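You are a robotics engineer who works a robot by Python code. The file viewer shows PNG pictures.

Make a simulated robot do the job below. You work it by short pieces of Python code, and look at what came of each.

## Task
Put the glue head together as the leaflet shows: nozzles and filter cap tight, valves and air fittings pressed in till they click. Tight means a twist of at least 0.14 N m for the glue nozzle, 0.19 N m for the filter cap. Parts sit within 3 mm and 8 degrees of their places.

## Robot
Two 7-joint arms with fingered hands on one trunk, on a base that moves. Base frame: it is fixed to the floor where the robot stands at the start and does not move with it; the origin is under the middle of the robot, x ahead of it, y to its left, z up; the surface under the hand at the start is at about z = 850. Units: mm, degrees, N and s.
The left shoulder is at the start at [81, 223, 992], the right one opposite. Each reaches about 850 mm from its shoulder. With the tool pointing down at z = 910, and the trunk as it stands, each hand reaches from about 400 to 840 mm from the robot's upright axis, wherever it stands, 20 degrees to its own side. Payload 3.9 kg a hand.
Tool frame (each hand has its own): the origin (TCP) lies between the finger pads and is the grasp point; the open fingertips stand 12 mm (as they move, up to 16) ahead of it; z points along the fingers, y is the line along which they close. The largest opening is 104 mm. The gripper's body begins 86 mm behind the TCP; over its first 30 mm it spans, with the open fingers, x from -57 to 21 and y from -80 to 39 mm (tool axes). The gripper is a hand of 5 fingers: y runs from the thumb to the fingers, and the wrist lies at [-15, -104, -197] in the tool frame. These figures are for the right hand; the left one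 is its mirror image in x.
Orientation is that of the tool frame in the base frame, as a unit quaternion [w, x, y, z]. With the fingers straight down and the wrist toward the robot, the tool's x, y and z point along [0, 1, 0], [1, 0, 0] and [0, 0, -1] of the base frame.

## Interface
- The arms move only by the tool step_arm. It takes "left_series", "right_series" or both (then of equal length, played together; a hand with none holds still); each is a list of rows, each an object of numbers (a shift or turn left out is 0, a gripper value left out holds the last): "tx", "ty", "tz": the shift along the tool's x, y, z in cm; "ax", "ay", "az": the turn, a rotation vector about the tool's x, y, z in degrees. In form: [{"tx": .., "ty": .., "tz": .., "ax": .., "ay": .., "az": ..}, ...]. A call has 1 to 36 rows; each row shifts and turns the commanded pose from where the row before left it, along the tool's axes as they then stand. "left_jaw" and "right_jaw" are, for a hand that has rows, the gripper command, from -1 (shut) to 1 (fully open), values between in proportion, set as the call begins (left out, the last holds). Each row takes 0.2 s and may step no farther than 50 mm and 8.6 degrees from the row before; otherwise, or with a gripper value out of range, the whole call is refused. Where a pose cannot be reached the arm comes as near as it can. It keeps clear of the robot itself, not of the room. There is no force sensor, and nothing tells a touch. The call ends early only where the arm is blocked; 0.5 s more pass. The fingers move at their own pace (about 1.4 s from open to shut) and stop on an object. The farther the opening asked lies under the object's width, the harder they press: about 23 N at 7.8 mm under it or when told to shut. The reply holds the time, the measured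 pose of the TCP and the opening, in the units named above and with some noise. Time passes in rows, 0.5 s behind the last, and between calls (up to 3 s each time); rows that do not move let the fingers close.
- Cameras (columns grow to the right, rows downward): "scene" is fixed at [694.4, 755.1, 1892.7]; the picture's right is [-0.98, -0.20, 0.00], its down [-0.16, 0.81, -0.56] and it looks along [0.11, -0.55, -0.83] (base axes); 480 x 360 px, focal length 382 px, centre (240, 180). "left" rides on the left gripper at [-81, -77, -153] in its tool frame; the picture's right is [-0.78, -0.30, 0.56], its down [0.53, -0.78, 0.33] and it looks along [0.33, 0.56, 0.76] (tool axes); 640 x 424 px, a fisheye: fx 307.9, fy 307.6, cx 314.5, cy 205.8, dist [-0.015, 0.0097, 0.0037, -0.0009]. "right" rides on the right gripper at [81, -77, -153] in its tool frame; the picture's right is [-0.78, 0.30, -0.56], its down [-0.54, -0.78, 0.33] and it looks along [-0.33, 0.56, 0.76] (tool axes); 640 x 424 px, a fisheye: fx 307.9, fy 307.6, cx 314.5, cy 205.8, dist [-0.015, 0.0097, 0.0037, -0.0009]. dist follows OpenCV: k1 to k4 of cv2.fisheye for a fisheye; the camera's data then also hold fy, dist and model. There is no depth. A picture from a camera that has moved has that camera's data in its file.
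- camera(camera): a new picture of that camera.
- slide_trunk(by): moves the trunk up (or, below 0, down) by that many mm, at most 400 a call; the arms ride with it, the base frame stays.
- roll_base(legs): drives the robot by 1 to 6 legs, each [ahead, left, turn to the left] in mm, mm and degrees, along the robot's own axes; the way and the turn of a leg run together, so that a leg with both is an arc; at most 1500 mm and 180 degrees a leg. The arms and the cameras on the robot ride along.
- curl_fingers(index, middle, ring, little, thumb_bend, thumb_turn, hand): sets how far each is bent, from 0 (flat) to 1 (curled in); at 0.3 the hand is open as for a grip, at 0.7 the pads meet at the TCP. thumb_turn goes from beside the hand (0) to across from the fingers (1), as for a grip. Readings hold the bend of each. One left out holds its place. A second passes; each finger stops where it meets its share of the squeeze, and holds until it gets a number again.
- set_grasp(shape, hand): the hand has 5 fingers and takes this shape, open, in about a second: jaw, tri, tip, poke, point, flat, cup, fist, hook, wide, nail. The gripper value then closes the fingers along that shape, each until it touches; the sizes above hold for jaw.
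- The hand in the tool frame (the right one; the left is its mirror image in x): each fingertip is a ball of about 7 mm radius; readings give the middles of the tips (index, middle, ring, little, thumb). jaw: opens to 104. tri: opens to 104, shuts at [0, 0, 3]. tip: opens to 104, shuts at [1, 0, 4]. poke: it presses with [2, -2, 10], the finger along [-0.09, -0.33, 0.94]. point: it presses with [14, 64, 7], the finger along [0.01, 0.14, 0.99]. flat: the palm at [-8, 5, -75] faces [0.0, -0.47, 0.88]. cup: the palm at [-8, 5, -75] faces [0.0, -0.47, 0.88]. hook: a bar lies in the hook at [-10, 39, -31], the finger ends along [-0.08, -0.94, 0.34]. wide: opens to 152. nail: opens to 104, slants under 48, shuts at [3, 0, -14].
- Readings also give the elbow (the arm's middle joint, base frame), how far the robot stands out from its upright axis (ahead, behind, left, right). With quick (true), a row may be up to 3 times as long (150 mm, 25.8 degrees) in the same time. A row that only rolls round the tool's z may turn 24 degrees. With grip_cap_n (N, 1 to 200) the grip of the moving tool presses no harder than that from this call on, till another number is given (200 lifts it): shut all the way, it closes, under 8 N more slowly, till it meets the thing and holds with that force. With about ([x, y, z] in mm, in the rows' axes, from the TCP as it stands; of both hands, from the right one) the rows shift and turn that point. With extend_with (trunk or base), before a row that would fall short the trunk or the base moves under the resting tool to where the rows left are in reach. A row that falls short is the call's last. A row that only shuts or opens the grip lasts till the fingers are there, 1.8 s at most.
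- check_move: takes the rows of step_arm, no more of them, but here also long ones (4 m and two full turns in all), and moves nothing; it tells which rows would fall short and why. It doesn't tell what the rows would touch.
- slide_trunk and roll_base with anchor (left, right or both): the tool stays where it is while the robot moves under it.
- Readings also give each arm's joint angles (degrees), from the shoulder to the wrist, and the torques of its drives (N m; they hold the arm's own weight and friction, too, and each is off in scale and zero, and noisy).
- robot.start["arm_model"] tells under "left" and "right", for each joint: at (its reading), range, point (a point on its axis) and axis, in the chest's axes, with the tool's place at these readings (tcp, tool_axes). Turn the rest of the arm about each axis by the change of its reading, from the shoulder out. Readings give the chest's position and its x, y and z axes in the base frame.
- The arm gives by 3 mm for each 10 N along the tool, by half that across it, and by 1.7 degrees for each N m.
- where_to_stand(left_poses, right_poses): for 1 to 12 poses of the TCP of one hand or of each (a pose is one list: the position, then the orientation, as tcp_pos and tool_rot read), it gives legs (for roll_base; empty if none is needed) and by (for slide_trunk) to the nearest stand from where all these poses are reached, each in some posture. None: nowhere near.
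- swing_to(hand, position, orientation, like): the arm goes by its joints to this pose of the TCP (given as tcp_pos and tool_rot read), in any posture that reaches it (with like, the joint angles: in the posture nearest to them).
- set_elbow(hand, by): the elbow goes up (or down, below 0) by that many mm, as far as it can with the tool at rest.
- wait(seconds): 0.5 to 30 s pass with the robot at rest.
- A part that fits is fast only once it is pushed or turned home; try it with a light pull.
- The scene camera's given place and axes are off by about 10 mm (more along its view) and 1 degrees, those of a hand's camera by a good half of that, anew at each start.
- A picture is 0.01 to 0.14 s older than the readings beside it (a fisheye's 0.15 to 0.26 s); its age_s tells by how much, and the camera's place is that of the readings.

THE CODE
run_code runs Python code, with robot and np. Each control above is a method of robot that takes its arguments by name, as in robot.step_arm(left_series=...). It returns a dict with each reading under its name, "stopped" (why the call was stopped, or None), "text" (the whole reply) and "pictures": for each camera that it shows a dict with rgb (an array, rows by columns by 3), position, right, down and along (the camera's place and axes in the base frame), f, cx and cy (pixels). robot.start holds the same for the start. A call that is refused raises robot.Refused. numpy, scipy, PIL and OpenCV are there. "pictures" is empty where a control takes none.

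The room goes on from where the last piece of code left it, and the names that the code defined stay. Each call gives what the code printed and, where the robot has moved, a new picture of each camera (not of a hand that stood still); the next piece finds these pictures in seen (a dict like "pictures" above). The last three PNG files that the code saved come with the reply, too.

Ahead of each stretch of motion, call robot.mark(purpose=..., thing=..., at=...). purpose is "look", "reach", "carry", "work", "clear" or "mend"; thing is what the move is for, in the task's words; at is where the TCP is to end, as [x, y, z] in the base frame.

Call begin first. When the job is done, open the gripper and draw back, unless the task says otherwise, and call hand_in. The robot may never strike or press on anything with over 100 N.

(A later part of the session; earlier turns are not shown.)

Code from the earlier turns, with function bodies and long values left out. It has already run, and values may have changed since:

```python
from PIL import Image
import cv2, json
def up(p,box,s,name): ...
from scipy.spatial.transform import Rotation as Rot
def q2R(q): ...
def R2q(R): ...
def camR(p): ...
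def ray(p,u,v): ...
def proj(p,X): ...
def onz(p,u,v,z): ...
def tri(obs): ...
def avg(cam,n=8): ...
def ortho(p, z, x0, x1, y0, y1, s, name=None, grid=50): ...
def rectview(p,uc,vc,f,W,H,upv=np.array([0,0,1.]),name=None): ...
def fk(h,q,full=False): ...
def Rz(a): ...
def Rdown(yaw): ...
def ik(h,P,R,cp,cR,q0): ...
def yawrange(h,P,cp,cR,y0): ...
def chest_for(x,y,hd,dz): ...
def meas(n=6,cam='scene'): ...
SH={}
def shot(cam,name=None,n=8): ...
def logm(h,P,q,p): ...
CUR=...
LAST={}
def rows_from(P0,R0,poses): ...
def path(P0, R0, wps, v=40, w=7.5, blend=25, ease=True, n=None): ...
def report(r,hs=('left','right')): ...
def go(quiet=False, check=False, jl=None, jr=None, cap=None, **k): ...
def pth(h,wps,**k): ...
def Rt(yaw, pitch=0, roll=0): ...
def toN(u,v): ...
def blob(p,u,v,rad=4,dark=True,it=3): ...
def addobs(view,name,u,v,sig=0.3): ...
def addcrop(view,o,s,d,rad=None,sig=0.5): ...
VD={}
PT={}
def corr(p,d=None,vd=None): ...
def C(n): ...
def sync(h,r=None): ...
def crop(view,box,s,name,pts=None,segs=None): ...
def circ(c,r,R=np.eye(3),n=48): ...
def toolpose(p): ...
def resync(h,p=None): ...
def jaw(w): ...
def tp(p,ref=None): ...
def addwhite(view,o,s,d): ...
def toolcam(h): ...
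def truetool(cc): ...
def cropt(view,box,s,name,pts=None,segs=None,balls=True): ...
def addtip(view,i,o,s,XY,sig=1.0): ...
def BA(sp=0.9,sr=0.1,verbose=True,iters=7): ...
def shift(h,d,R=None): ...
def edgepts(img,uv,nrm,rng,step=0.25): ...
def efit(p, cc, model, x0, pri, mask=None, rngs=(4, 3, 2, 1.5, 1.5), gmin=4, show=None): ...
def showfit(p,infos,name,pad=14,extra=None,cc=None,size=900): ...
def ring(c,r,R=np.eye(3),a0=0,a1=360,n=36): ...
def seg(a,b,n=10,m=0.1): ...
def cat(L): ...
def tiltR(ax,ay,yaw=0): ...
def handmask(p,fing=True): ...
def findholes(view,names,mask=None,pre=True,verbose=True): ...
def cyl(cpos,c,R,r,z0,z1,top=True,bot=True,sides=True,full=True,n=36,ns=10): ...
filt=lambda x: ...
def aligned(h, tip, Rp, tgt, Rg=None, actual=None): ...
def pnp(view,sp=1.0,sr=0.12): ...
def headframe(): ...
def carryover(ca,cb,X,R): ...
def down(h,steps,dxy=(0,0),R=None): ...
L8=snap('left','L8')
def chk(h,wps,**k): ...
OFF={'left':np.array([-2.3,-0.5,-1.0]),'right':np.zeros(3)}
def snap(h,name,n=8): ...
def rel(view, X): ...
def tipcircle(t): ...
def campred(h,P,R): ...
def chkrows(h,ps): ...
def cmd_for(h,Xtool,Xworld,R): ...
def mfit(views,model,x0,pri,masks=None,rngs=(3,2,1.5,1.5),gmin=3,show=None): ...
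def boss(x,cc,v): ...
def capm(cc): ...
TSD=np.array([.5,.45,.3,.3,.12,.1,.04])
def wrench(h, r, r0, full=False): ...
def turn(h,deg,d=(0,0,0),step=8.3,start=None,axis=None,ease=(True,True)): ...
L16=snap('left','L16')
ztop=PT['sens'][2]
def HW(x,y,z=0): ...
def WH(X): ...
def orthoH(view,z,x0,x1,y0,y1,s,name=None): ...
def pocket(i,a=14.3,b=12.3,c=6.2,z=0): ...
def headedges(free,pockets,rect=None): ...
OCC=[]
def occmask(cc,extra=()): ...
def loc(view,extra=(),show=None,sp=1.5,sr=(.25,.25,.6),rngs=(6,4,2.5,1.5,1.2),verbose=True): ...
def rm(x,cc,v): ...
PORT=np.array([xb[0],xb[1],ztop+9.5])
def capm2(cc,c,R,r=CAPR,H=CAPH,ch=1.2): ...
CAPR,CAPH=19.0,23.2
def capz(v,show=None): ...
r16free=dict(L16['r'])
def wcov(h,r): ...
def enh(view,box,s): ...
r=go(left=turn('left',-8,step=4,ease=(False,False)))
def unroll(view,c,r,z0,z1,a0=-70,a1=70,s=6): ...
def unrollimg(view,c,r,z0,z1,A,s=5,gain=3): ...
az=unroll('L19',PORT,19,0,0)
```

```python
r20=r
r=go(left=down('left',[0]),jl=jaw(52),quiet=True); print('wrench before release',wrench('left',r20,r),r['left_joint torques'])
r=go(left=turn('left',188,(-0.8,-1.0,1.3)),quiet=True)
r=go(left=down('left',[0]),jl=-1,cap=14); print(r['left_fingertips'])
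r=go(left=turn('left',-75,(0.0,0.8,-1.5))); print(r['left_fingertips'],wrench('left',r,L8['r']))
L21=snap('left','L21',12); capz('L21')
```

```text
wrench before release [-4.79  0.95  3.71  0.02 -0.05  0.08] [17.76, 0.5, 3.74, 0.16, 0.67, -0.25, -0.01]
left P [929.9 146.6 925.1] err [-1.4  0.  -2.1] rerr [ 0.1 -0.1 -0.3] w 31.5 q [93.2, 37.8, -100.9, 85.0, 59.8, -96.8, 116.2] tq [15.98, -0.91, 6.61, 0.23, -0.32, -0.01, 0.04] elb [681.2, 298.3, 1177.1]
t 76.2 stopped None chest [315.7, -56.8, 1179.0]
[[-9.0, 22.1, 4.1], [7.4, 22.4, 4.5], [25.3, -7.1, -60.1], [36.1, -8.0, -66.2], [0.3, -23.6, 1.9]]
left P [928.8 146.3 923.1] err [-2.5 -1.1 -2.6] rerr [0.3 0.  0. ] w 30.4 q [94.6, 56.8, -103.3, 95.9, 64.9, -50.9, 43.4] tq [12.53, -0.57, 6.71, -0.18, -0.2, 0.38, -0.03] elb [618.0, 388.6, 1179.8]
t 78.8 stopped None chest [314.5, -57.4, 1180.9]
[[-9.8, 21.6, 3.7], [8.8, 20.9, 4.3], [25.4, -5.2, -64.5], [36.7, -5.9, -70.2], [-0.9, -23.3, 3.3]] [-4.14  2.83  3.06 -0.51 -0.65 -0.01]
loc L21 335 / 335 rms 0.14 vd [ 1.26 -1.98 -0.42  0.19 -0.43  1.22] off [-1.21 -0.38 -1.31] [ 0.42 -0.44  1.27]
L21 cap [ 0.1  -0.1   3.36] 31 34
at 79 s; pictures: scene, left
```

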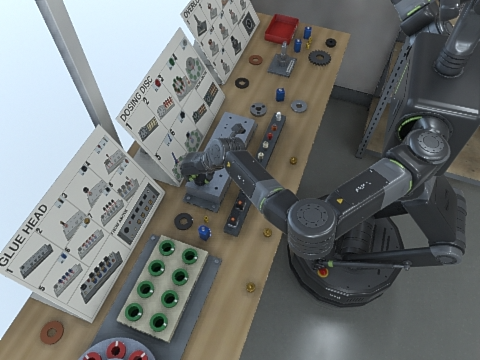

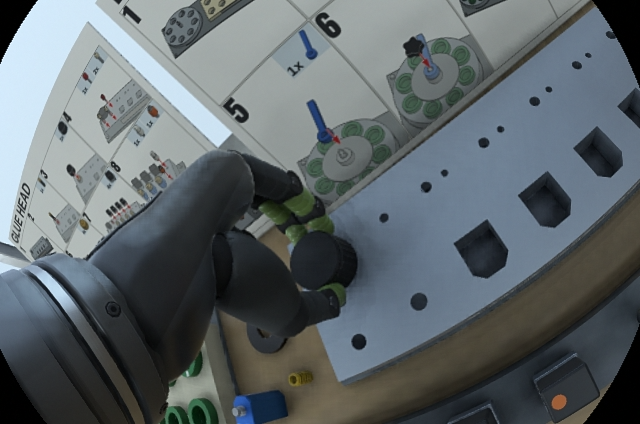

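```python
r=go(left=turn('left',-105,(-1.0,0,-0.5))); print(r['left_fingertips'],wrench('left',r,r16free))
L22=snap('left','L22',12); capz('L22')
```

```text
left P [930.1 146.1 924. ] err [-0.2 -1.3 -1.2] rerr [-0.1 -0.1 -0. ] w 29.9 q [86.3, 34.5, -87.8, 39.8, 122.4, -94.6, -106.3] tq [16.12, 0.37, 3.97, 0.13, 0.6, -0.75, 0.06] elb [690.4, 280.6, 1148.4]
t 82.0 stopped None chest [314.6, -57.3, 1178.5]
[[-10.3, 20.2, 4.4], [8.8, 20.9, 4.3], [25.4, -5.2, -64.5], [36.7, -5.9, -70.2], [-0.4, -24.6, 3.7]] [ 1.48 -0.31  0.76 -0.1  -0.24  0.23]
loc L22 277 / 277 rms 0.16 vd [-4.28 -0.27 -1.04 -0.13 -0.04  1.53] off [-1.74 -1.2  -2.03] [-0.15 -0.18  1.54]
L22 cap [-0.14 -0.09  2.28] 31 34
at 82 s; pictures: scene, left
```

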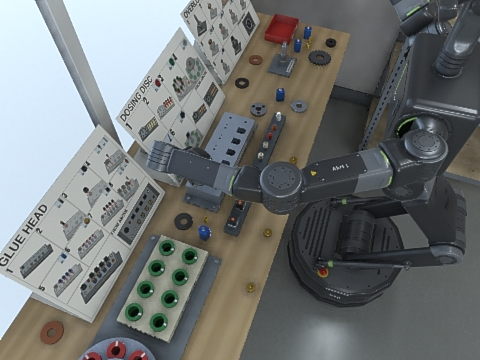

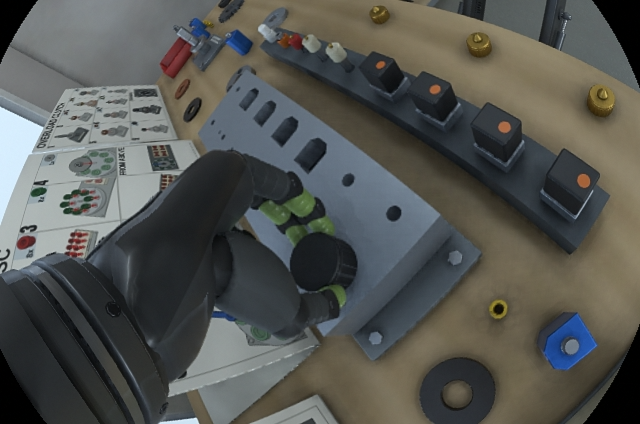

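```python
def roll_rows(deg,step=16):
    N=int(np.ceil(abs(deg)/step))+1; vel=np.ones(N); vel[0]=vel[-1]=.5
    return [float(-deg*v/vel.sum()) for v in vel]   # tool z points down
def roll(h,deg,step=16,pre=None,post=None,jaw_=None,cap=None,quiet=False):
    rows=[]; P,R=CUR[h]
    if pre: rows+=rows_from(P,R,pre); P,R=pre[-1]
    for a in roll_rows(deg,step): rows.append(dict(az=a)); R=R@Rot.from_euler('z',a,degrees=True).as_matrix()
    if post: pp=post(P,R); rows+=rows_from(P,R,pp); P,R=pp[-1]
    a={h+'_series':rows}
    if jaw_ is not None: a[h+'_jaw']=jaw_
    if cap is not None: a['grip_cap_n']=cap
    r=robot.step_arm(**a); CUR[h]=[np.array(P,float),R]; LAST['r']=r
    if not quiet or r['stopped']: report(r,(h,))
    return r
r22=r
r=go(left=[(CUR['left'][0]+[0.6,-0.4,0.5],Rt(-120))],jl=jaw(52),quiet=True); r=go(left=down('left',[0]),quiet=True); print(r['left_width'],r['left_joint torques'])
r=roll('left',190)
r=go(left=down('left',[0]),jl=-1,cap=14,quiet=True); print(r['left_fingertips'])
r=roll('left',-85,11,pre=down('left',[1.0])); print(r['left_fingertips'],wrench('left',r,L8['r']))
L23=snap('left','L23',12); capz('L23')
```

```text
52.0 [17.86, 0.37, 4.13, -0.14, 0.72, -0.14, 0.02]
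left P [929.8 146.2 923.6] err [-1.1 -0.8 -2.1] rerr [ 0.3 -0.3  0.2] w 51.7 q [91.2, 35.0, -99.4, 81.1, 60.3, -101.7, 124.5] tq [16.18, -0.04, 5.72, -0.43, -0.67, -0.3, 0.0] elb [689.1, 284.6, 1173.1]
t 86.7 stopped None chest [313.7, -57.6, 1180.0]
[[-8.7, 22.0, 3.5], [8.2, 21.7, 4.9], [25.1, -6.7, -60.6], [36.3, -8.1, -65.5], [0.3, -23.6, 2.8]]
left P [930.3 146.9 922.9] err [-0.6 -0.1 -1.8] rerr [ 0.5 -0.5  0.3] w 31.2 q [94.8, 57.8, -104.0, 97.0, 63.4, -49.1, 45.3] tq [12.67, -0.75, 7.72, 1.21, 0.19, 0.81, 0.03] elb [613.1, 391.3, 1183.7]
t 90.7 stopped None chest [314.9, -56.0, 1180.3]
[[-8.7, 22.0, 3.5], [8.5, 21.8, 4.3], [24.9, -3.9, -65.0], [36.8, -5.8, -71.1], [0.8, -24.2, 2.3]] [-1.17  3.83  0.88 -0.28 -0.46  0.1 ]
loc L23 147 / 178 rms 0.29 vd [ 2.26 -2.47 -0.17 -0.29  0.06  1.31] off [-0.02 -0.74 -2.21] [ 0.25 -0.26  1.66]
L23 cap [ 0.21 -0.42  1.93] 25 42
at 91 s; pictures: scene, left
```

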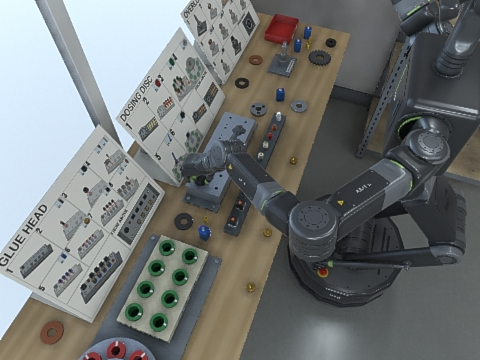

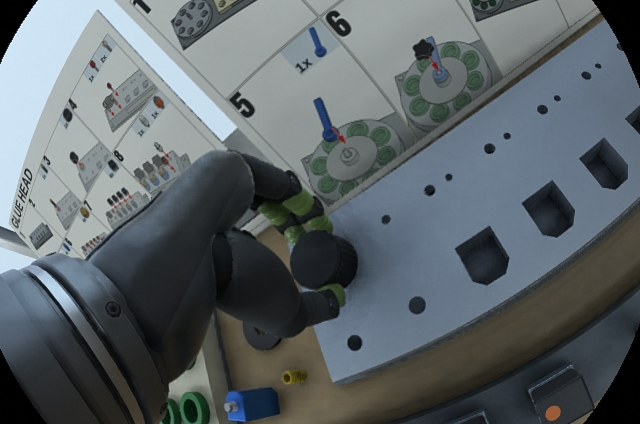

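```python
L23b=snap('left','L23b',12); capz('L23b','a.png'); print(L23b['given']-L23['given'])
Image.fromarray(np.hstack([L23['rgb'],L23b['rgb']])).save('b.png')
```

```text
loc L23b 150 / 179 rms 0.29 vd [ 2.22 -2.46 -0.19 -0.29  0.05  1.3 ] off [-0.01 -0.76 -2.22] [ 0.24 -0.27  1.65]
L23b cap [ 0.21 -0.41  1.91] 25 42
[0. 0. 0.]
at 91 s; pictures: a.png, b.png
```

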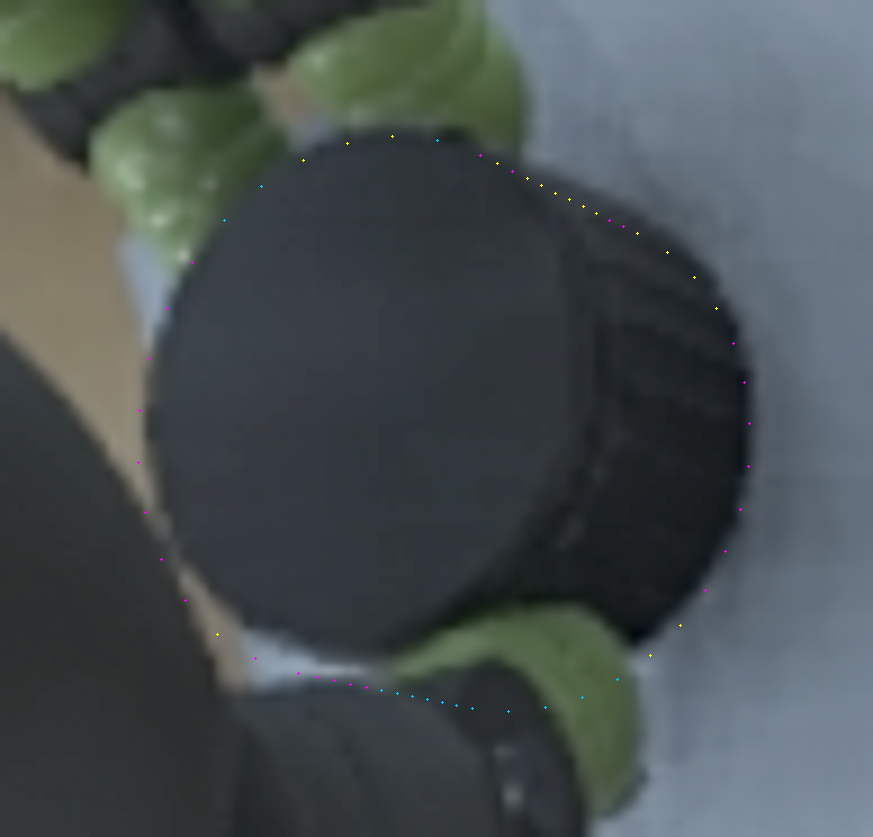

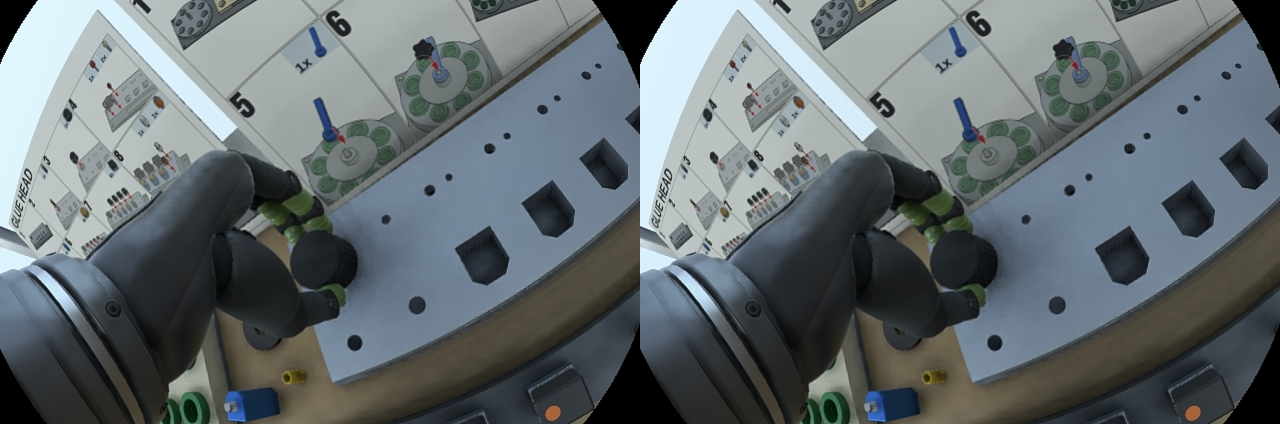

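```python
best=None
for dy in (1,2,3):
    p=SH['L23b']; Pt0=toolpose(p)[0]; VD['L23b']=np.r_[Rz(dy)@(p['position']-Pt0)-(p['position']-Pt0),0,0,dy]
    loc('L23b',[(PORT,19,ztop,ztop+30)],rngs=(8,6,4,2.5,1.5,1.2))
capz('L23b','a.png'); print(L23b['age_s'])
```

```text
loc L23b 323 / 323 rms 0.14 vd [ 3.58 -4.52  0.33 -0.13  0.1   3.19] off [-0.9  0.8 -1.6] [ 0.42 -0.21  3.54]
loc L23b 323 / 323 rms 0.14 vd [ 3.58 -4.52  0.33 -0.13  0.1   3.19] off [-0.9  0.8 -1.6] [ 0.42 -0.21  3.54]
loc L23b 323 / 323 rms 0.14 vd [ 3.58 -4.52  0.33 -0.13  0.1   3.19] off [-0.9  0.8 -1.6] [ 0.42 -0.21  3.54]
loc L23b 323 / 323 rms 0.14 vd [ 3.58 -4.52  0.33 -0.13  0.1   3.19] off [-0.9  0.8 -1.6] [ 0.42 -0.21  3.54]
L23b cap [ 0.05 -0.03  2.64] 36 38
0.195
at 91 s; pictures: a.png
```

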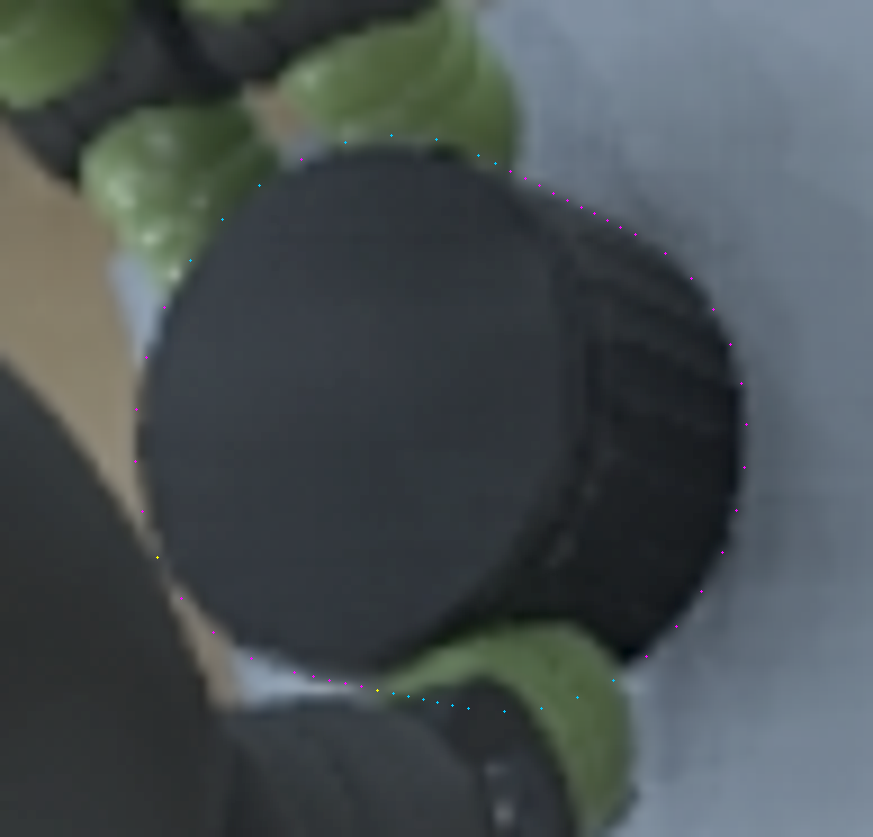

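```python
hold=lambda n: (lambda P,R: [(P,R)]*n)
r=roll('left',-105,11,post=hold(2)); print(r['left_fingertips'],wrench('left',r,r16free))
L24=snap('left','L24',12); capz('L24')
```

```text
left P [929.7 145.9 922.7] err [-1.2 -1.1 -2. ] rerr [-0.3 -0.1 -0. ] w 30.8 q [86.3, 32.4, -88.8, 35.3, 124.0, -96.7, -108.1] tq [17.69, 0.48, 3.8, -0.12, 0.81, -1.18, 0.14] elb [695.0, 268.7, 1148.7]
t 93.4 stopped None chest [316.3, -58.1, 1178.9]
[[-7.8, 21.4, 3.4], [8.1, 20.3, 2.9], [24.9, -3.9, -65.0], [36.8, -5.8, -71.1], [0.3, -25.1, 2.9]] [ 2.59 -1.02 -1.98 -0.09 -0.28  0.25]
loc L24 274 / 275 rms 0.16 vd [-0.48  0.01 -0.76 -0.09 -0.09  0.12] off [-1.59 -1.52 -2.43] [-0.42 -0.11  0.02]
L24 cap [-0.19 -0.1   1.55] 35 38
at 93 s; pictures: scene, left
```

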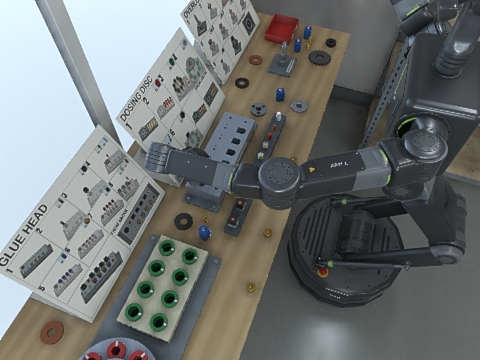

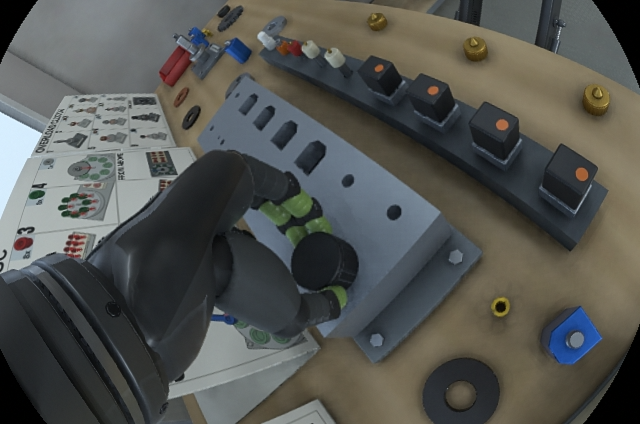

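```python
r24=r
r=go(left=down('left',[0]),jl=jaw(50),quiet=True); print(r['left_width'],r['left_joint torques'],wrench('left',r24,r))
r=roll('left',210,20,post=hold(1))
r=go(left=down('left',[0]),jl=-1,cap=14,quiet=True); print(r['left_fingertips'])
r=roll('left',-105,12,pre=down('left',[0.5],(-0.3,0)),post=hold(2)); print(r['left_fingertips'],wrench('left',r,L8['r']))
L25=snap('left','L25',12); capz('L25')
```

```text
49.9 [17.73, 0.99, 4.27, 0.39, 0.76, -0.2, 0.01] [ 2.61 -0.96 -1.36 -0.03 -0.24  0.14]
left P [928.7 145.6 923.2] err [-2.2 -1.4 -1.5] rerr [ 0.2 -0.3  0.2] w 49.9 q [92.2, 29.2, -100.7, 69.7, 69.0, -108.0, 137.4] tq [16.6, 0.29, 5.51, -1.08, -0.6, -0.44, -0.06] elb [700.1, 253.4, 1172.1]
t 98.2 stopped None chest [314.5, -57.8, 1177.9]
[[-8.4, 23.1, 4.5], [8.4, 22.6, 3.3], [25.1, -6.7, -60.2], [36.3, -8.4, -66.1], [0.4, -23.9, 1.2]]
left P [929.3 147.8 922.2] err [-1.3  0.8 -2. ] rerr [ 0.3 -0.4 -0.4] w 30.2 q [97.0, 57.5, -107.4, 96.7, 64.7, -47.0, 45.0] tq [12.16, -1.92, 7.24, 0.76, 0.18, 0.99, 0.1] elb [616.5, 389.9, 1191.0]
t 102.5 stopped None chest [314.2, -55.7, 1179.6]
[[-8.7, 22.0, 3.7], [9.4, 20.6, 3.3], [24.3, -4.5, -65.6], [36.7, -5.2, -70.9], [0.6, -22.5, 3.1]] [-4.67  5.75  3.87 -0.38 -0.65  0.04]
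loc L25 343 / 343 rms 0.14 vd [ 0.95  0.03  0.05 -0.01  0.11  0.18] off [-0.32  0.91 -1.7 ] [ 0.32 -0.27 -0.23]
L25 cap [ 0.11 -0.1   1.56] 36 36
at 103 s; pictures: scene, left
```

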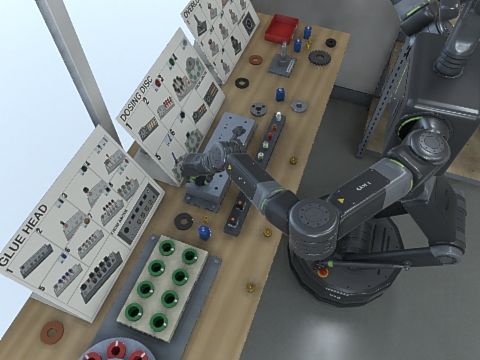

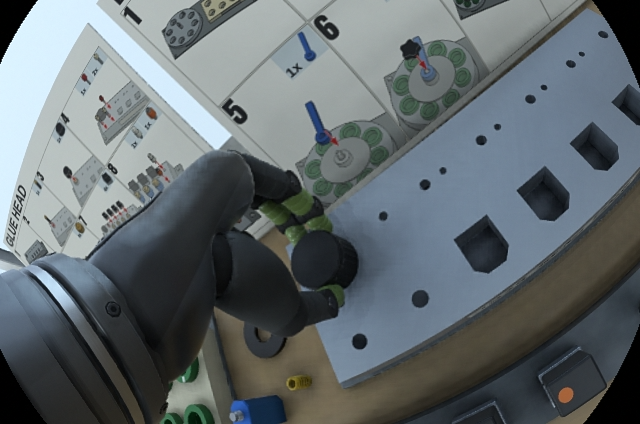

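```python
r=roll('left',-105,12,pre=down('left',[0.3],(0.1,0.3)),post=hold(2)); print(r['left_fingertips'],wrench('left',r,r16free))
L26=snap('left','L26',12); capz('L26','a.png')
```

```text
left P [930.2 144.8 923. ] err [-0.5 -2.5 -0.9] rerr [-0.5 -0.5  0.1] w 30.3 q [85.8, 32.6, -87.9, 35.5, 123.4, -96.1, -108.1] tq [16.25, 0.73, 3.32, 0.32, 0.61, -1.13, 0.17] elb [691.6, 274.1, 1148.1]
t 105.2 stopped None chest [315.4, -57.9, 1179.3]
[[-8.7, 22.0, 3.7], [8.8, 20.2, 3.6], [24.3, -4.5, -65.6], [36.7, -5.2, -70.9], [-0.4, -24.1, 3.1]] [ 3.57 -0.71  0.36 -0.13 -0.18  0.18]
loc L26 273 / 274 rms 0.16 vd [ 0.41  1.11 -1.   -0.09  0.01 -0.08] off [-0.35 -1.69 -2.13] [-0.59 -0.55  0.19]
L26 cap [-0.21 -0.1   1.  ] 36 37
at 105 s; pictures: scene, left, a.png
```

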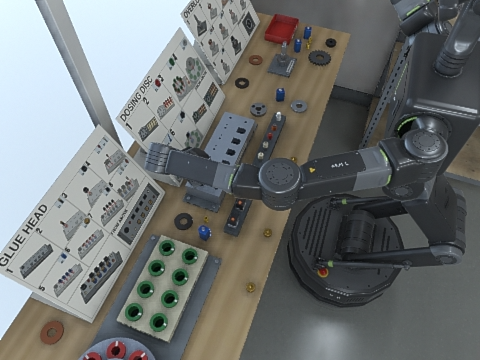

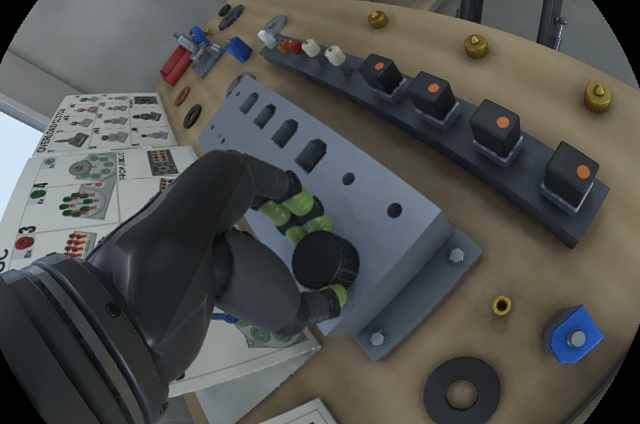

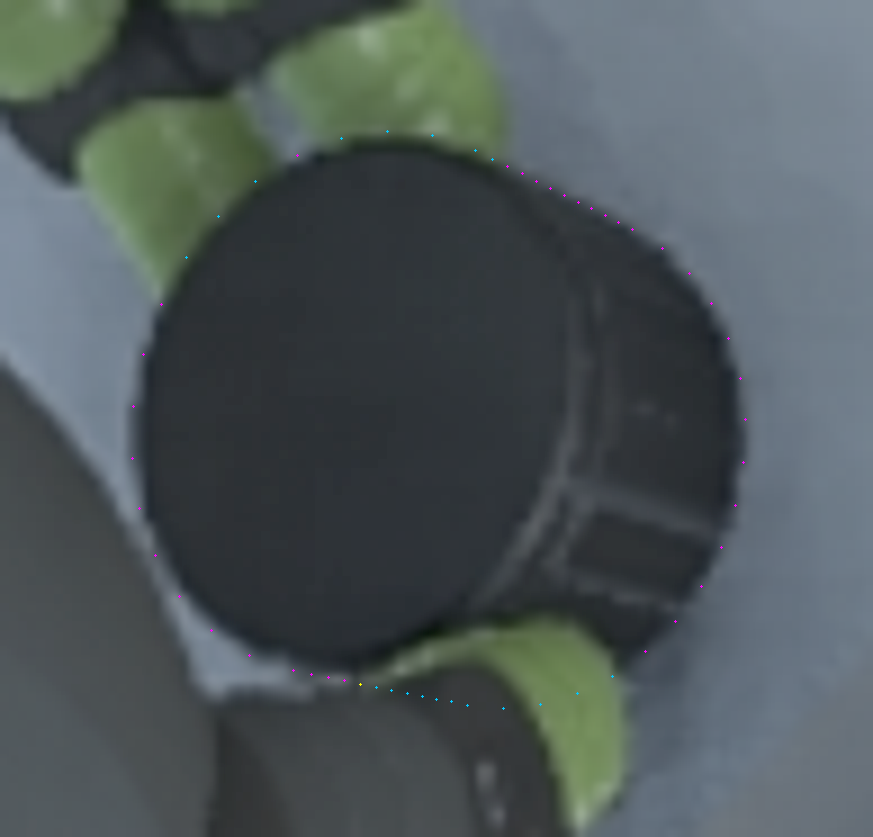

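```python
r26=r
r=go(left=down('left',[0]),jl=jaw(50),quiet=True); print(r['left_width'],r['left_joint torques'],wrench('left',r26,r))
r=roll('left',210,20,post=hold(1),quiet=True)
r=go(left=down('left',[0]),jl=-1,cap=14,quiet=True); print(r['left_fingertips'])
r=roll('left',-105,12,pre=down('left',[0.3],(-0.3,-0.3)),post=hold(2)); print(r['left_fingertips'],wrench('left',r,L25['r']))
L27=snap('left','L27',12); capz('L27')
```

```text
49.8 [17.57, 0.96, 3.94, -0.15, 0.72, -0.24, 0.02] [ 4.   -0.07  0.5  -0.15 -0.02  0.06]
[[-9.1, 22.4, 4.4], [8.8, 20.8, 3.7], [25.0, -6.5, -57.9], [35.9, -8.6, -63.7], [0.4, -24.5, 2.3]]
left P [930.5 149.1 920.5] err [ 0.1  2.1 -3.1] rerr [ 0.5 -0.5  0. ] w 29.2 q [103.0, 56.2, -116.1, 96.9, 65.5, -43.7, 48.1] tq [14.22, -3.61, 8.44, 1.71, 0.3, 1.39, 0.09] elb [623.0, 387.9, 1210.7]
t 114.3 stopped None chest [315.5, -55.4, 1179.8]
[[-9.1, 22.4, 4.4], [9.2, 20.7, 3.7], [24.7, -5.1, -65.5], [36.8, -6.5, -70.3], [-0.6, -22.3, 2.7]] [ 1.09  2.47 -3.24 -0.25 -0.06 -0.01]
loc L27 339 / 339 rms 0.15 vd [0.88 0.11 1.07 0.09 0.24 0.07] off [ 0.04  2.26 -1.88] [ 0.49 -0.3   0.09]
L27 cap [ 0.12 -0.09  0.72] 35 35
at 114 s; pictures: scene, left
```

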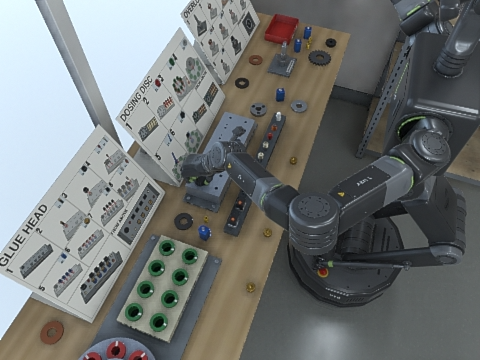

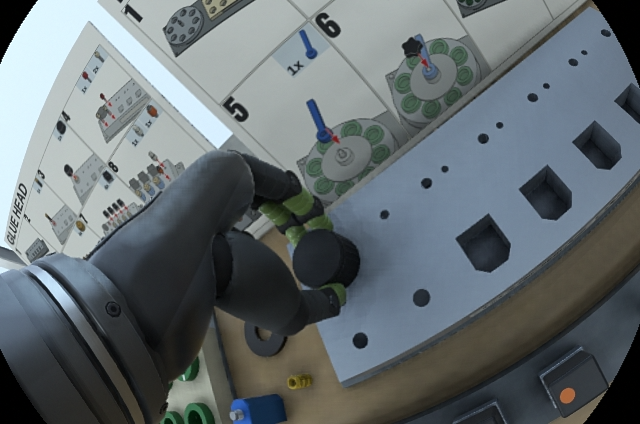

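```python
r=roll('left',-105,12,pre=down('left',[0.5],(0.5,0.5)),post=hold(2)); print(r['left_fingertips'],wrench('left',r,L26['r']))
L28=snap('left','L28',12); capz('L28','a.png')
```

```text
left P [925.1 148.4 921.8] err [-5.8  0.9 -1.3] rerr [-0.3 -0.2  0.3] w 27.5 q [88.1, 33.1, -95.8, 36.4, 129.7, -94.4, -108.6] tq [21.02, -2.37, 6.35, -1.08, 1.0, 2.4, -0.73] elb [692.3, 274.6, 1154.8]
t 117.3 stopped None chest [312.9, -56.5, 1179.2]
[[-10.4, 16.9, 2.8], [9.0, 22.4, 3.5], [24.7, -5.1, -65.5], [36.8, -6.5, -70.3], [-10.0, -19.3, 2.2]] [-16.99   4.54  -0.89  -0.02  -0.01   0.33]
loc L28 269 / 269 rms 0.16 vd [-1.3   1.08 -1.36 -0.06 -0.08 -0.08] off [-6.79  1.27 -3.08] [-0.3  -0.16  0.34]
L28 cap [-0.03 -0.02  0.47] 17 18
at 117 s; pictures: scene, left, a.png
```

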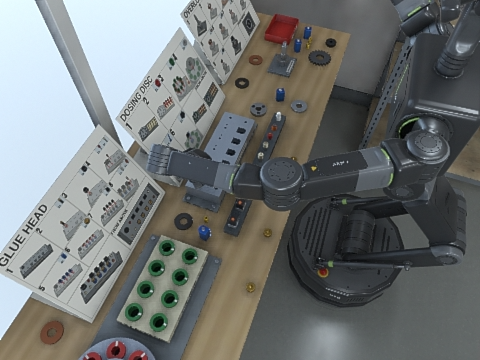

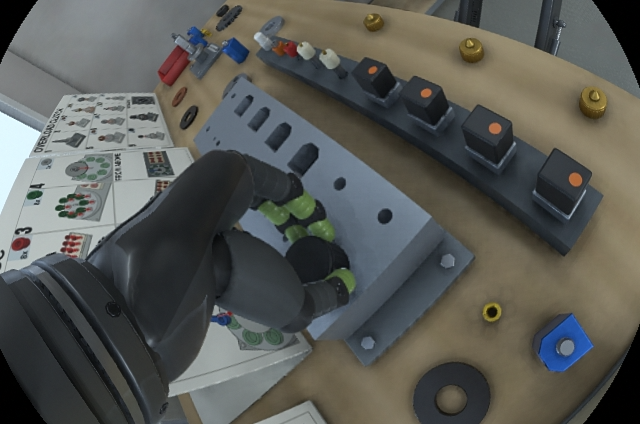

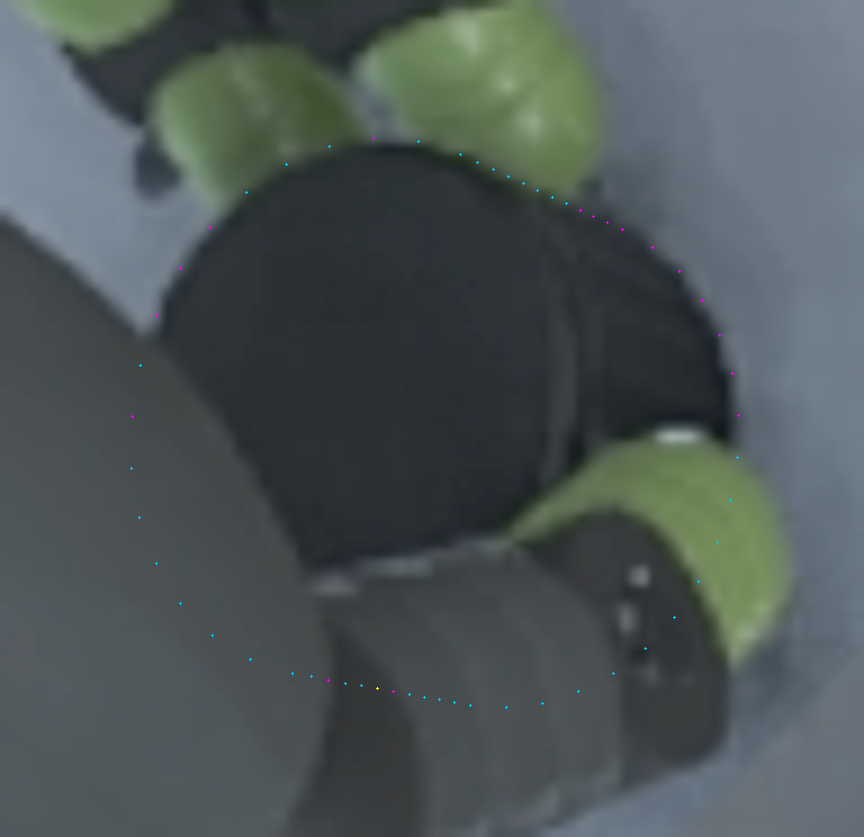

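```python
def tqavg(h,n=2,first=None):
    rs=([first] if first else [])+[robot.wait(seconds=0.5) for i in range(n)]; r=dict(rs[-1]); r[h+'_joint torques']=np.mean([q[h+'_joint torques'] for q in rs],0); LAST['r']=rs[-1]; return r
ra=tqavg('left',2,r); print(ra['left_joint torques'].round(2),ra['left_fingertips'])
robot.mark(purpose='clear',thing='filter cap',at=list(CUR['left'][0]+[0,0,50]))
r=go(left=down('left',[0]),jl=jaw(56)); rb=tqavg('left',1,r); print(rb['left_joint torques'].round(2))
w=wrench('left',ra,rb); print(w)
Pt28=truetool(C('L28'))[0]; rr_=(PORT-Pt28)/1000; print('about cap axis',w[5]-(rr_[0]*w[1]-rr_[1]*w[0]))
L29=snap('left','L29',12); capz('L29','a.png')
```

```text
[20.92 -2.2   6.35 -1.1   1.01  2.41 -0.76] [[-10.4, 16.9, 2.8], [9.1, 21.7, 4.2], [24.7, -5.1, -65.5], [36.8, -6.5, -70.3], [-10.0, -19.3, 2.2]]
left P [928.3 147.2 921.7] err [-2.6 -0.3 -1.4] rerr [ 0.1 -0.1 -0. ] w 56.1 q [88.3, 32.7, -95.8, 35.9, 129.5, -94.7, -109.0] tq [16.77, 0.65, 4.2, -0.63, 0.71, -0.3, 0.08] elb [690.8, 271.6, 1158.2]
t 120.0 stopped None chest [315.7, -58.3, 1179.6]
[17.05  0.32  4.3  -0.6   0.74 -0.23  0.04]
[-12.3    3.88  -0.62  -0.11   0.13   0.36]
about cap axis 0.35687273268313446
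loc L29 270 / 270 rms 0.16 vd [-0.16  0.25 -0.82 -0.06 -0.05 -0.03] off [-2.68 -0.71 -2.13] [-0.06 -0.3  -0.04]
L29 cap [-0.06 -0.11  0.27] 53 56
at 120 s; pictures: scene, left, a.png
```

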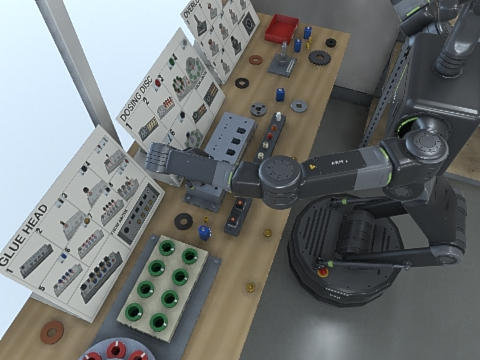

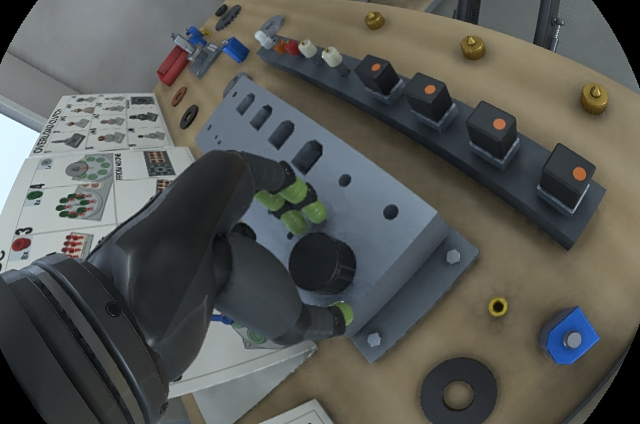

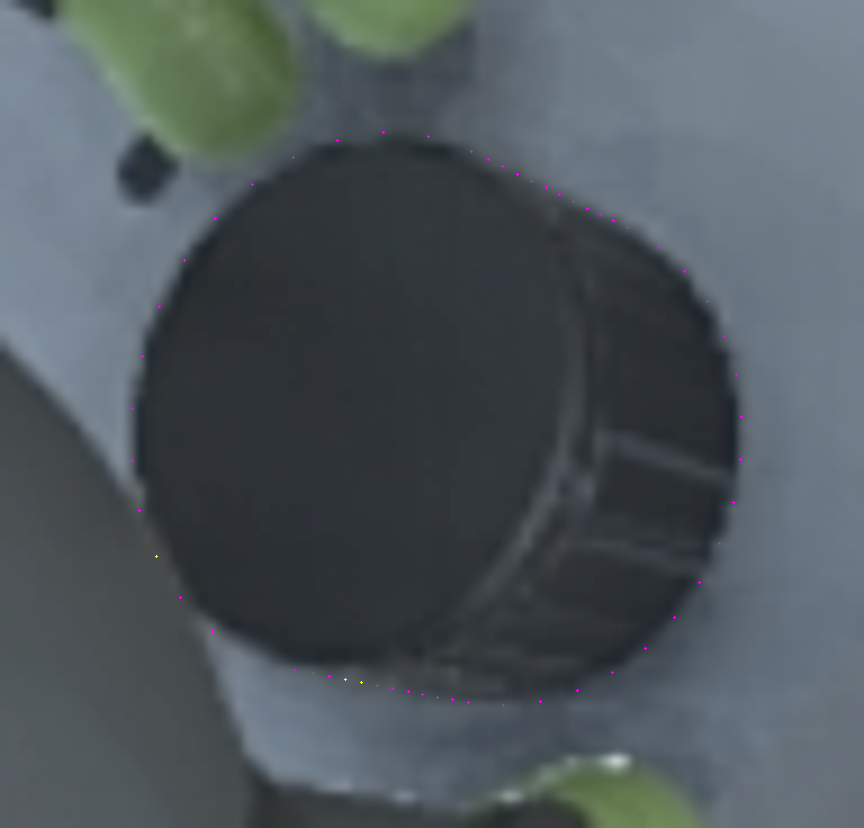

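```python
robot.mark(purpose='work',thing='filter cap',at=list(CUR['left'][0]))
r=roll('left',130,20,pre=[(CUR['left'][0]+[0.3,-0.3,0.3],CUR['left'][1])],post=hold(2),jaw_=jaw(50),quiet=True)
La=snap('left','L30',12); capz('L30'); r0=r
r=go(left=down('left',[0]),jl=-1,cap=20,quiet=True); print(r['left_fingertips'],wrench('left',r,r0))
for k in range(2):
    r=roll('left',-14,7,post=hold(2),quiet=True); print(r['left_fingertips'],r['left_joint torques'],wrench('left',r,r0))
    snap('left',f'L3{k+1}',12); capz(f'L3{k+1}')
az=unroll('L31',PORT,19,0,0)
Image.fromarray(np.vstack([unrollimg(v,PORT,19,ztop+1,ztop+22,(az-80,az+80),s=7,gain=4) for v in ('L30','L31','L32')])).save('a.png')
```

```text
loc L30 252 / 252 rms 0.16 vd [ 1.03  1.05  0.74 -0.04  0.12  0.  ] off [-2.29 -0.23 -1.05] [-0.09 -0.01  0.1 ]
L30 cap [0.02 0.01 0.63] 54 54
[[-9.3, 22.1, 4.0], [8.6, 23.1, 2.6], [25.4, -6.6, -58.8], [36.7, -7.7, -64.4], [-1.3, -22.6, 3.1]] [ 1.58 -0.58 -1.38 -0.14  0.06 -0.06]
[[-9.3, 22.1, 4.0], [9.6, 21.1, 3.9], [24.9, -4.9, -64.6], [37.4, -5.7, -70.5], [-6.6, -22.8, 2.6]] [13.33, -3.09, 7.39, 0.91, -0.33, 0.95, -0.13] [ 1.47  3.49 -0.08 -0.19  0.15  0.19]
loc L31 297 / 297 rms 0.15 vd [ 0.65  0.85  0.12 -0.05  0.14 -0.16] off [-1.47  1.29 -1.51] [0.19 0.07 0.5 ]
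L31 cap [ 0.07 -0.09  0.75] 32 34
[[-9.3, 22.1, 4.0], [9.6, 21.1, 3.9], [24.7, -4.0, -64.7], [37.4, -5.7, -70.5], [-1.1, -23.1, 2.8]] [12.56, -3.33, 7.52, 0.9, 0.02, 1.29, -0.27] [ 0.22  3.71  0.98  0.15 -0.05  0.63]
loc L32 348 / 348 rms 0.14 vd [ 0.36  0.92  0.07  0.05  0.09 -0.06] off [-1.48  0.69 -1.52] [0.33 0.02 0.99]
L32 cap [ 0.06 -0.1   0.9 ] 34 35
at 128 s; pictures: scene, left, a.png
```

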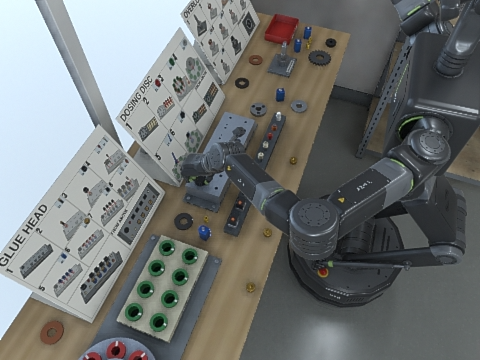

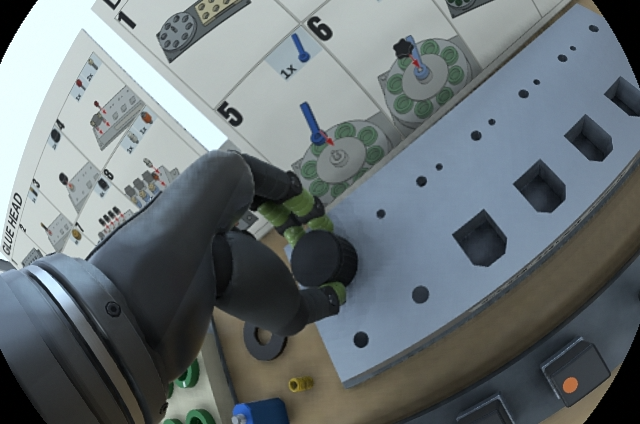

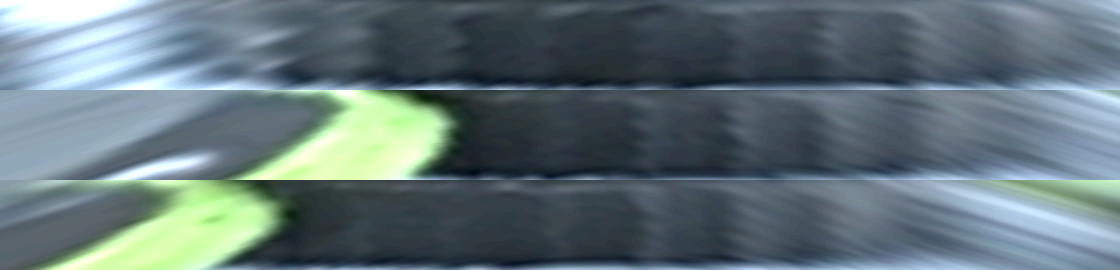

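```python
OCC.append((PORT.copy(),19,ztop,ztop+24))
print({n:PT[n].round(1) for n in ['cr1','cr2','red','orange','d1','d2','d3','d4','m1top','m2top','n1','n2','n3','n4']})
robot.mark(purpose='clear',thing='filter cap',at=list(CUR['left'][0]+[0,0,45]))
go(left=down('left',[0]),jl=jaw(54),quiet=True)
OFF['left']=np.array([-1.8,0,-2.0])
P=np.array([PT['cr1'][0],PT['cr1'][1],945])-OFF['left']
robot.mark(purpose='reach',thing='heater',at=list(P))
P0=CUR['left'][0]
def settle(ps,n=2): return list(ps)+[ps[-1]]*n
r=go(left=settle(pth('left',[(P0+[0,0,42],Rt(-18)),((P0+P)/2+[0,0,42],Rt(0)),(P,Rt(20))],v=30,w=6)),jl=jaw(54))
LA=snap('left','L33'); cc=loc('L33',show='b.png')
crop('L33',(300,200,480,424),5,'a.png',[PT[n] for n in ['cr1','cr2','red']])
```

```text
{'cr1': array([763.6,  18.2, 913.1]), 'cr2': array([754.2, -29. , 914.6]), 'red': array([745. , -75.7, 904.7]), 'orange': array([ 737.8, -122.7,  897.9]), 'd1': array([808.6, 260.8, 913.7]), 'd2': array([798. , 203.9, 913.6]), 'd3': array([787.4, 147.7, 913.5]), 'd4': array([777. ,  90.5, 913.7]), 'm1top': array([886.7, 298.6, 903.5]), 'm2top': array([ 737.7, -292.4,  901. ]), 'n1': array([657.8, -16.1, 866.2]), 'n2': array([684.9, 130.4, 864.7]), 'n3': array([705.7, 258. , 863.7]), 'n4': array([728.7, 426.5, 864.8])}
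left P [763.5  17.3 943.5] err [-1.9 -0.9 -3.5] rerr [ 0.   0.  -0.2] w 54.4 q [98.5, 36.2, -105.1, 126.6, 55.3, -96.4, 120.1] tq [12.91, 0.05, 5.67, -0.33, -0.68, -0.27, -0.06] elb [682.1, 293.3, 1207.6]
t 133.3 stopped None chest [313.9, -58.6, 1182.6]
loc L33 333 / 335 rms 0.2 vd [ 0.53 -0.57  0.47  0.02  0.03 -0.1 ] off [-1.33 -1.33 -2.7 ] [ 0.06  0.11 -0.29]
at 133 s; pictures: scene, left, b.png, a.png
```

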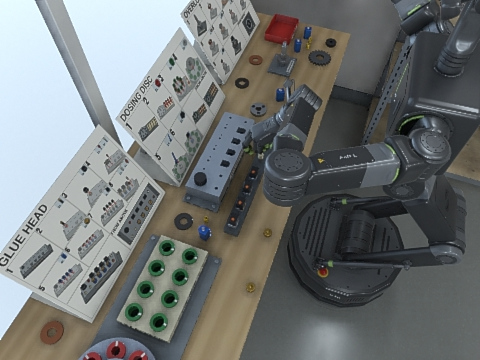

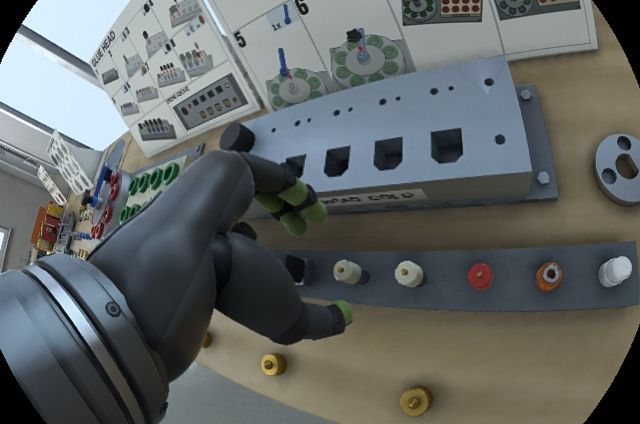

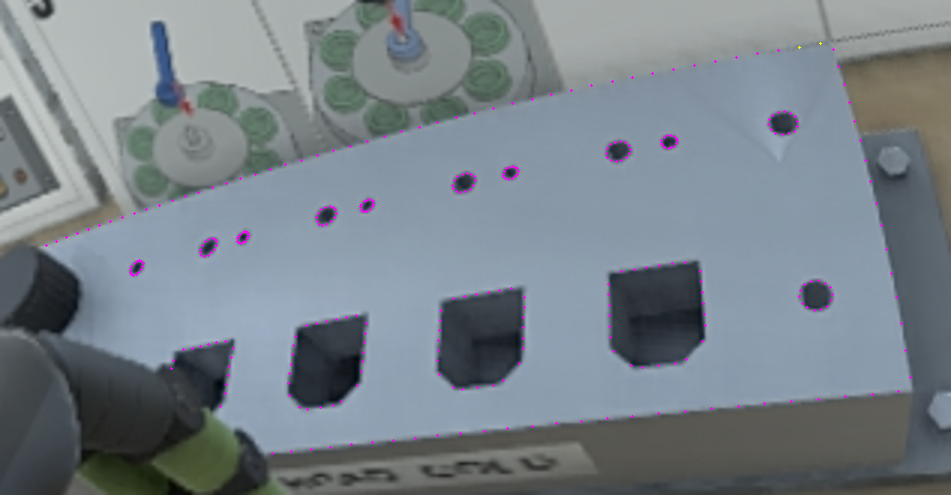

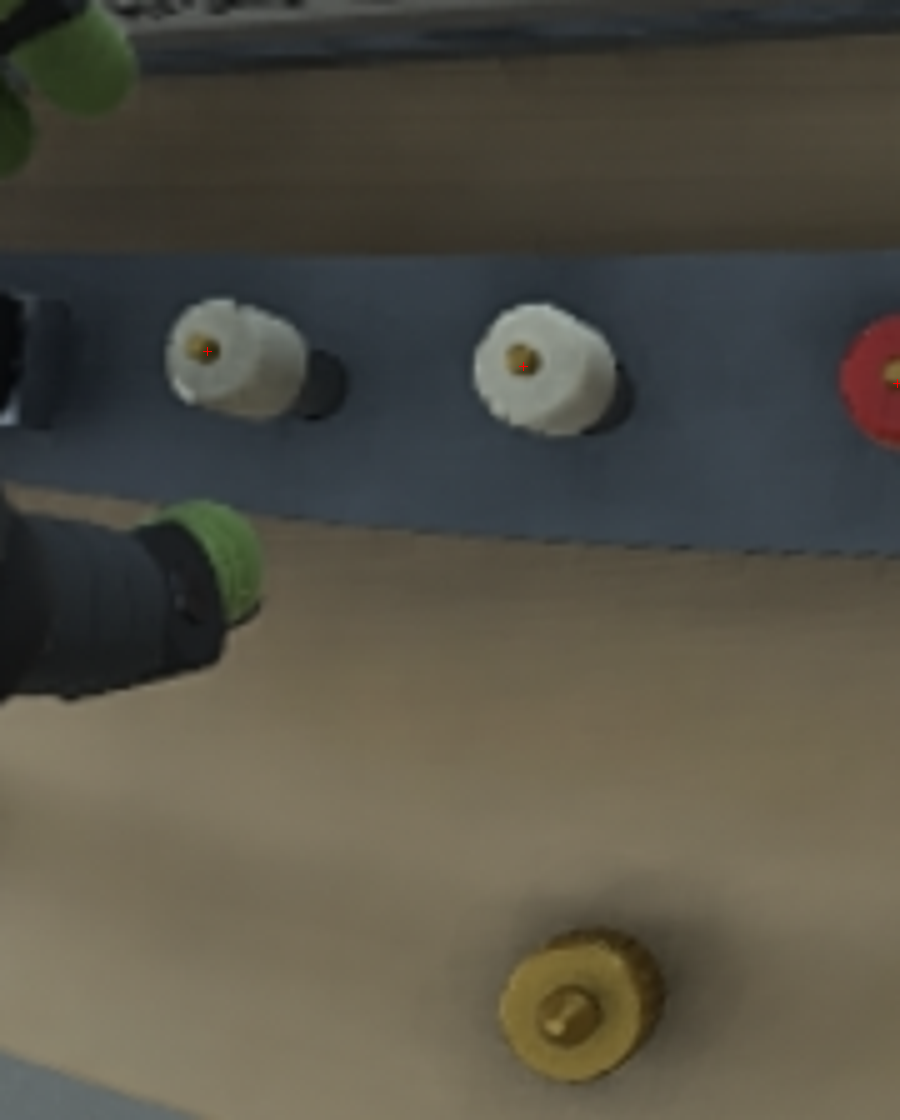

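```python
crop('L29',(245,20,365,90),10,'b.png',[PT[n] for n in ['cr1','cr2','red','orange']])
def plugm(x,cc,v): # x: X,Y,ztop,hhead,r,rs,zr
    c=np.array([x[0],x[1],x[2]]); L=cyl(cc['position'],c,np.eye(3),x[4],-x[3],0,ns=5,n=28)
    if v!='L1': L+=cyl(cc['position'],c,np.eye(3),x[5],x[6]-x[2],x[6]-x[2]+4,top=False,ns=2,n=16)
    return cat(L)
XH1=mfit(['L33','L29','L26','L1'],plugm,[763.3,18.4,910.5,18,7.5,5,876],[2,2,3,3,1,1,3],show='a.png'); print(XH1)
XH2=mfit(['L33','L29','L26','L10'],plugm,[754.2,-29,910.5,18,7.5,5,876],[2,2,3,3,1,1,3],show='c.png'); print(XH2)
```

```text
[('L33', 59, 64), ('L29', 63, 64), ('L26', 60, 64), ('L1', 51, 52)]
[763.88600613  18.50066748 910.37231536  14.15630112   8.05060379   5.87550694 875.98771992]
[('L33', 55, 64), ('L29', 57, 63), ('L26', 60, 64), ('L10', 59, 64)]
[755.12429449 -28.799986   910.01823701  13.94348577   8.06063833   5.70178046 875.07743425]
at 133 s; pictures: b.png, a.png, c.png
```

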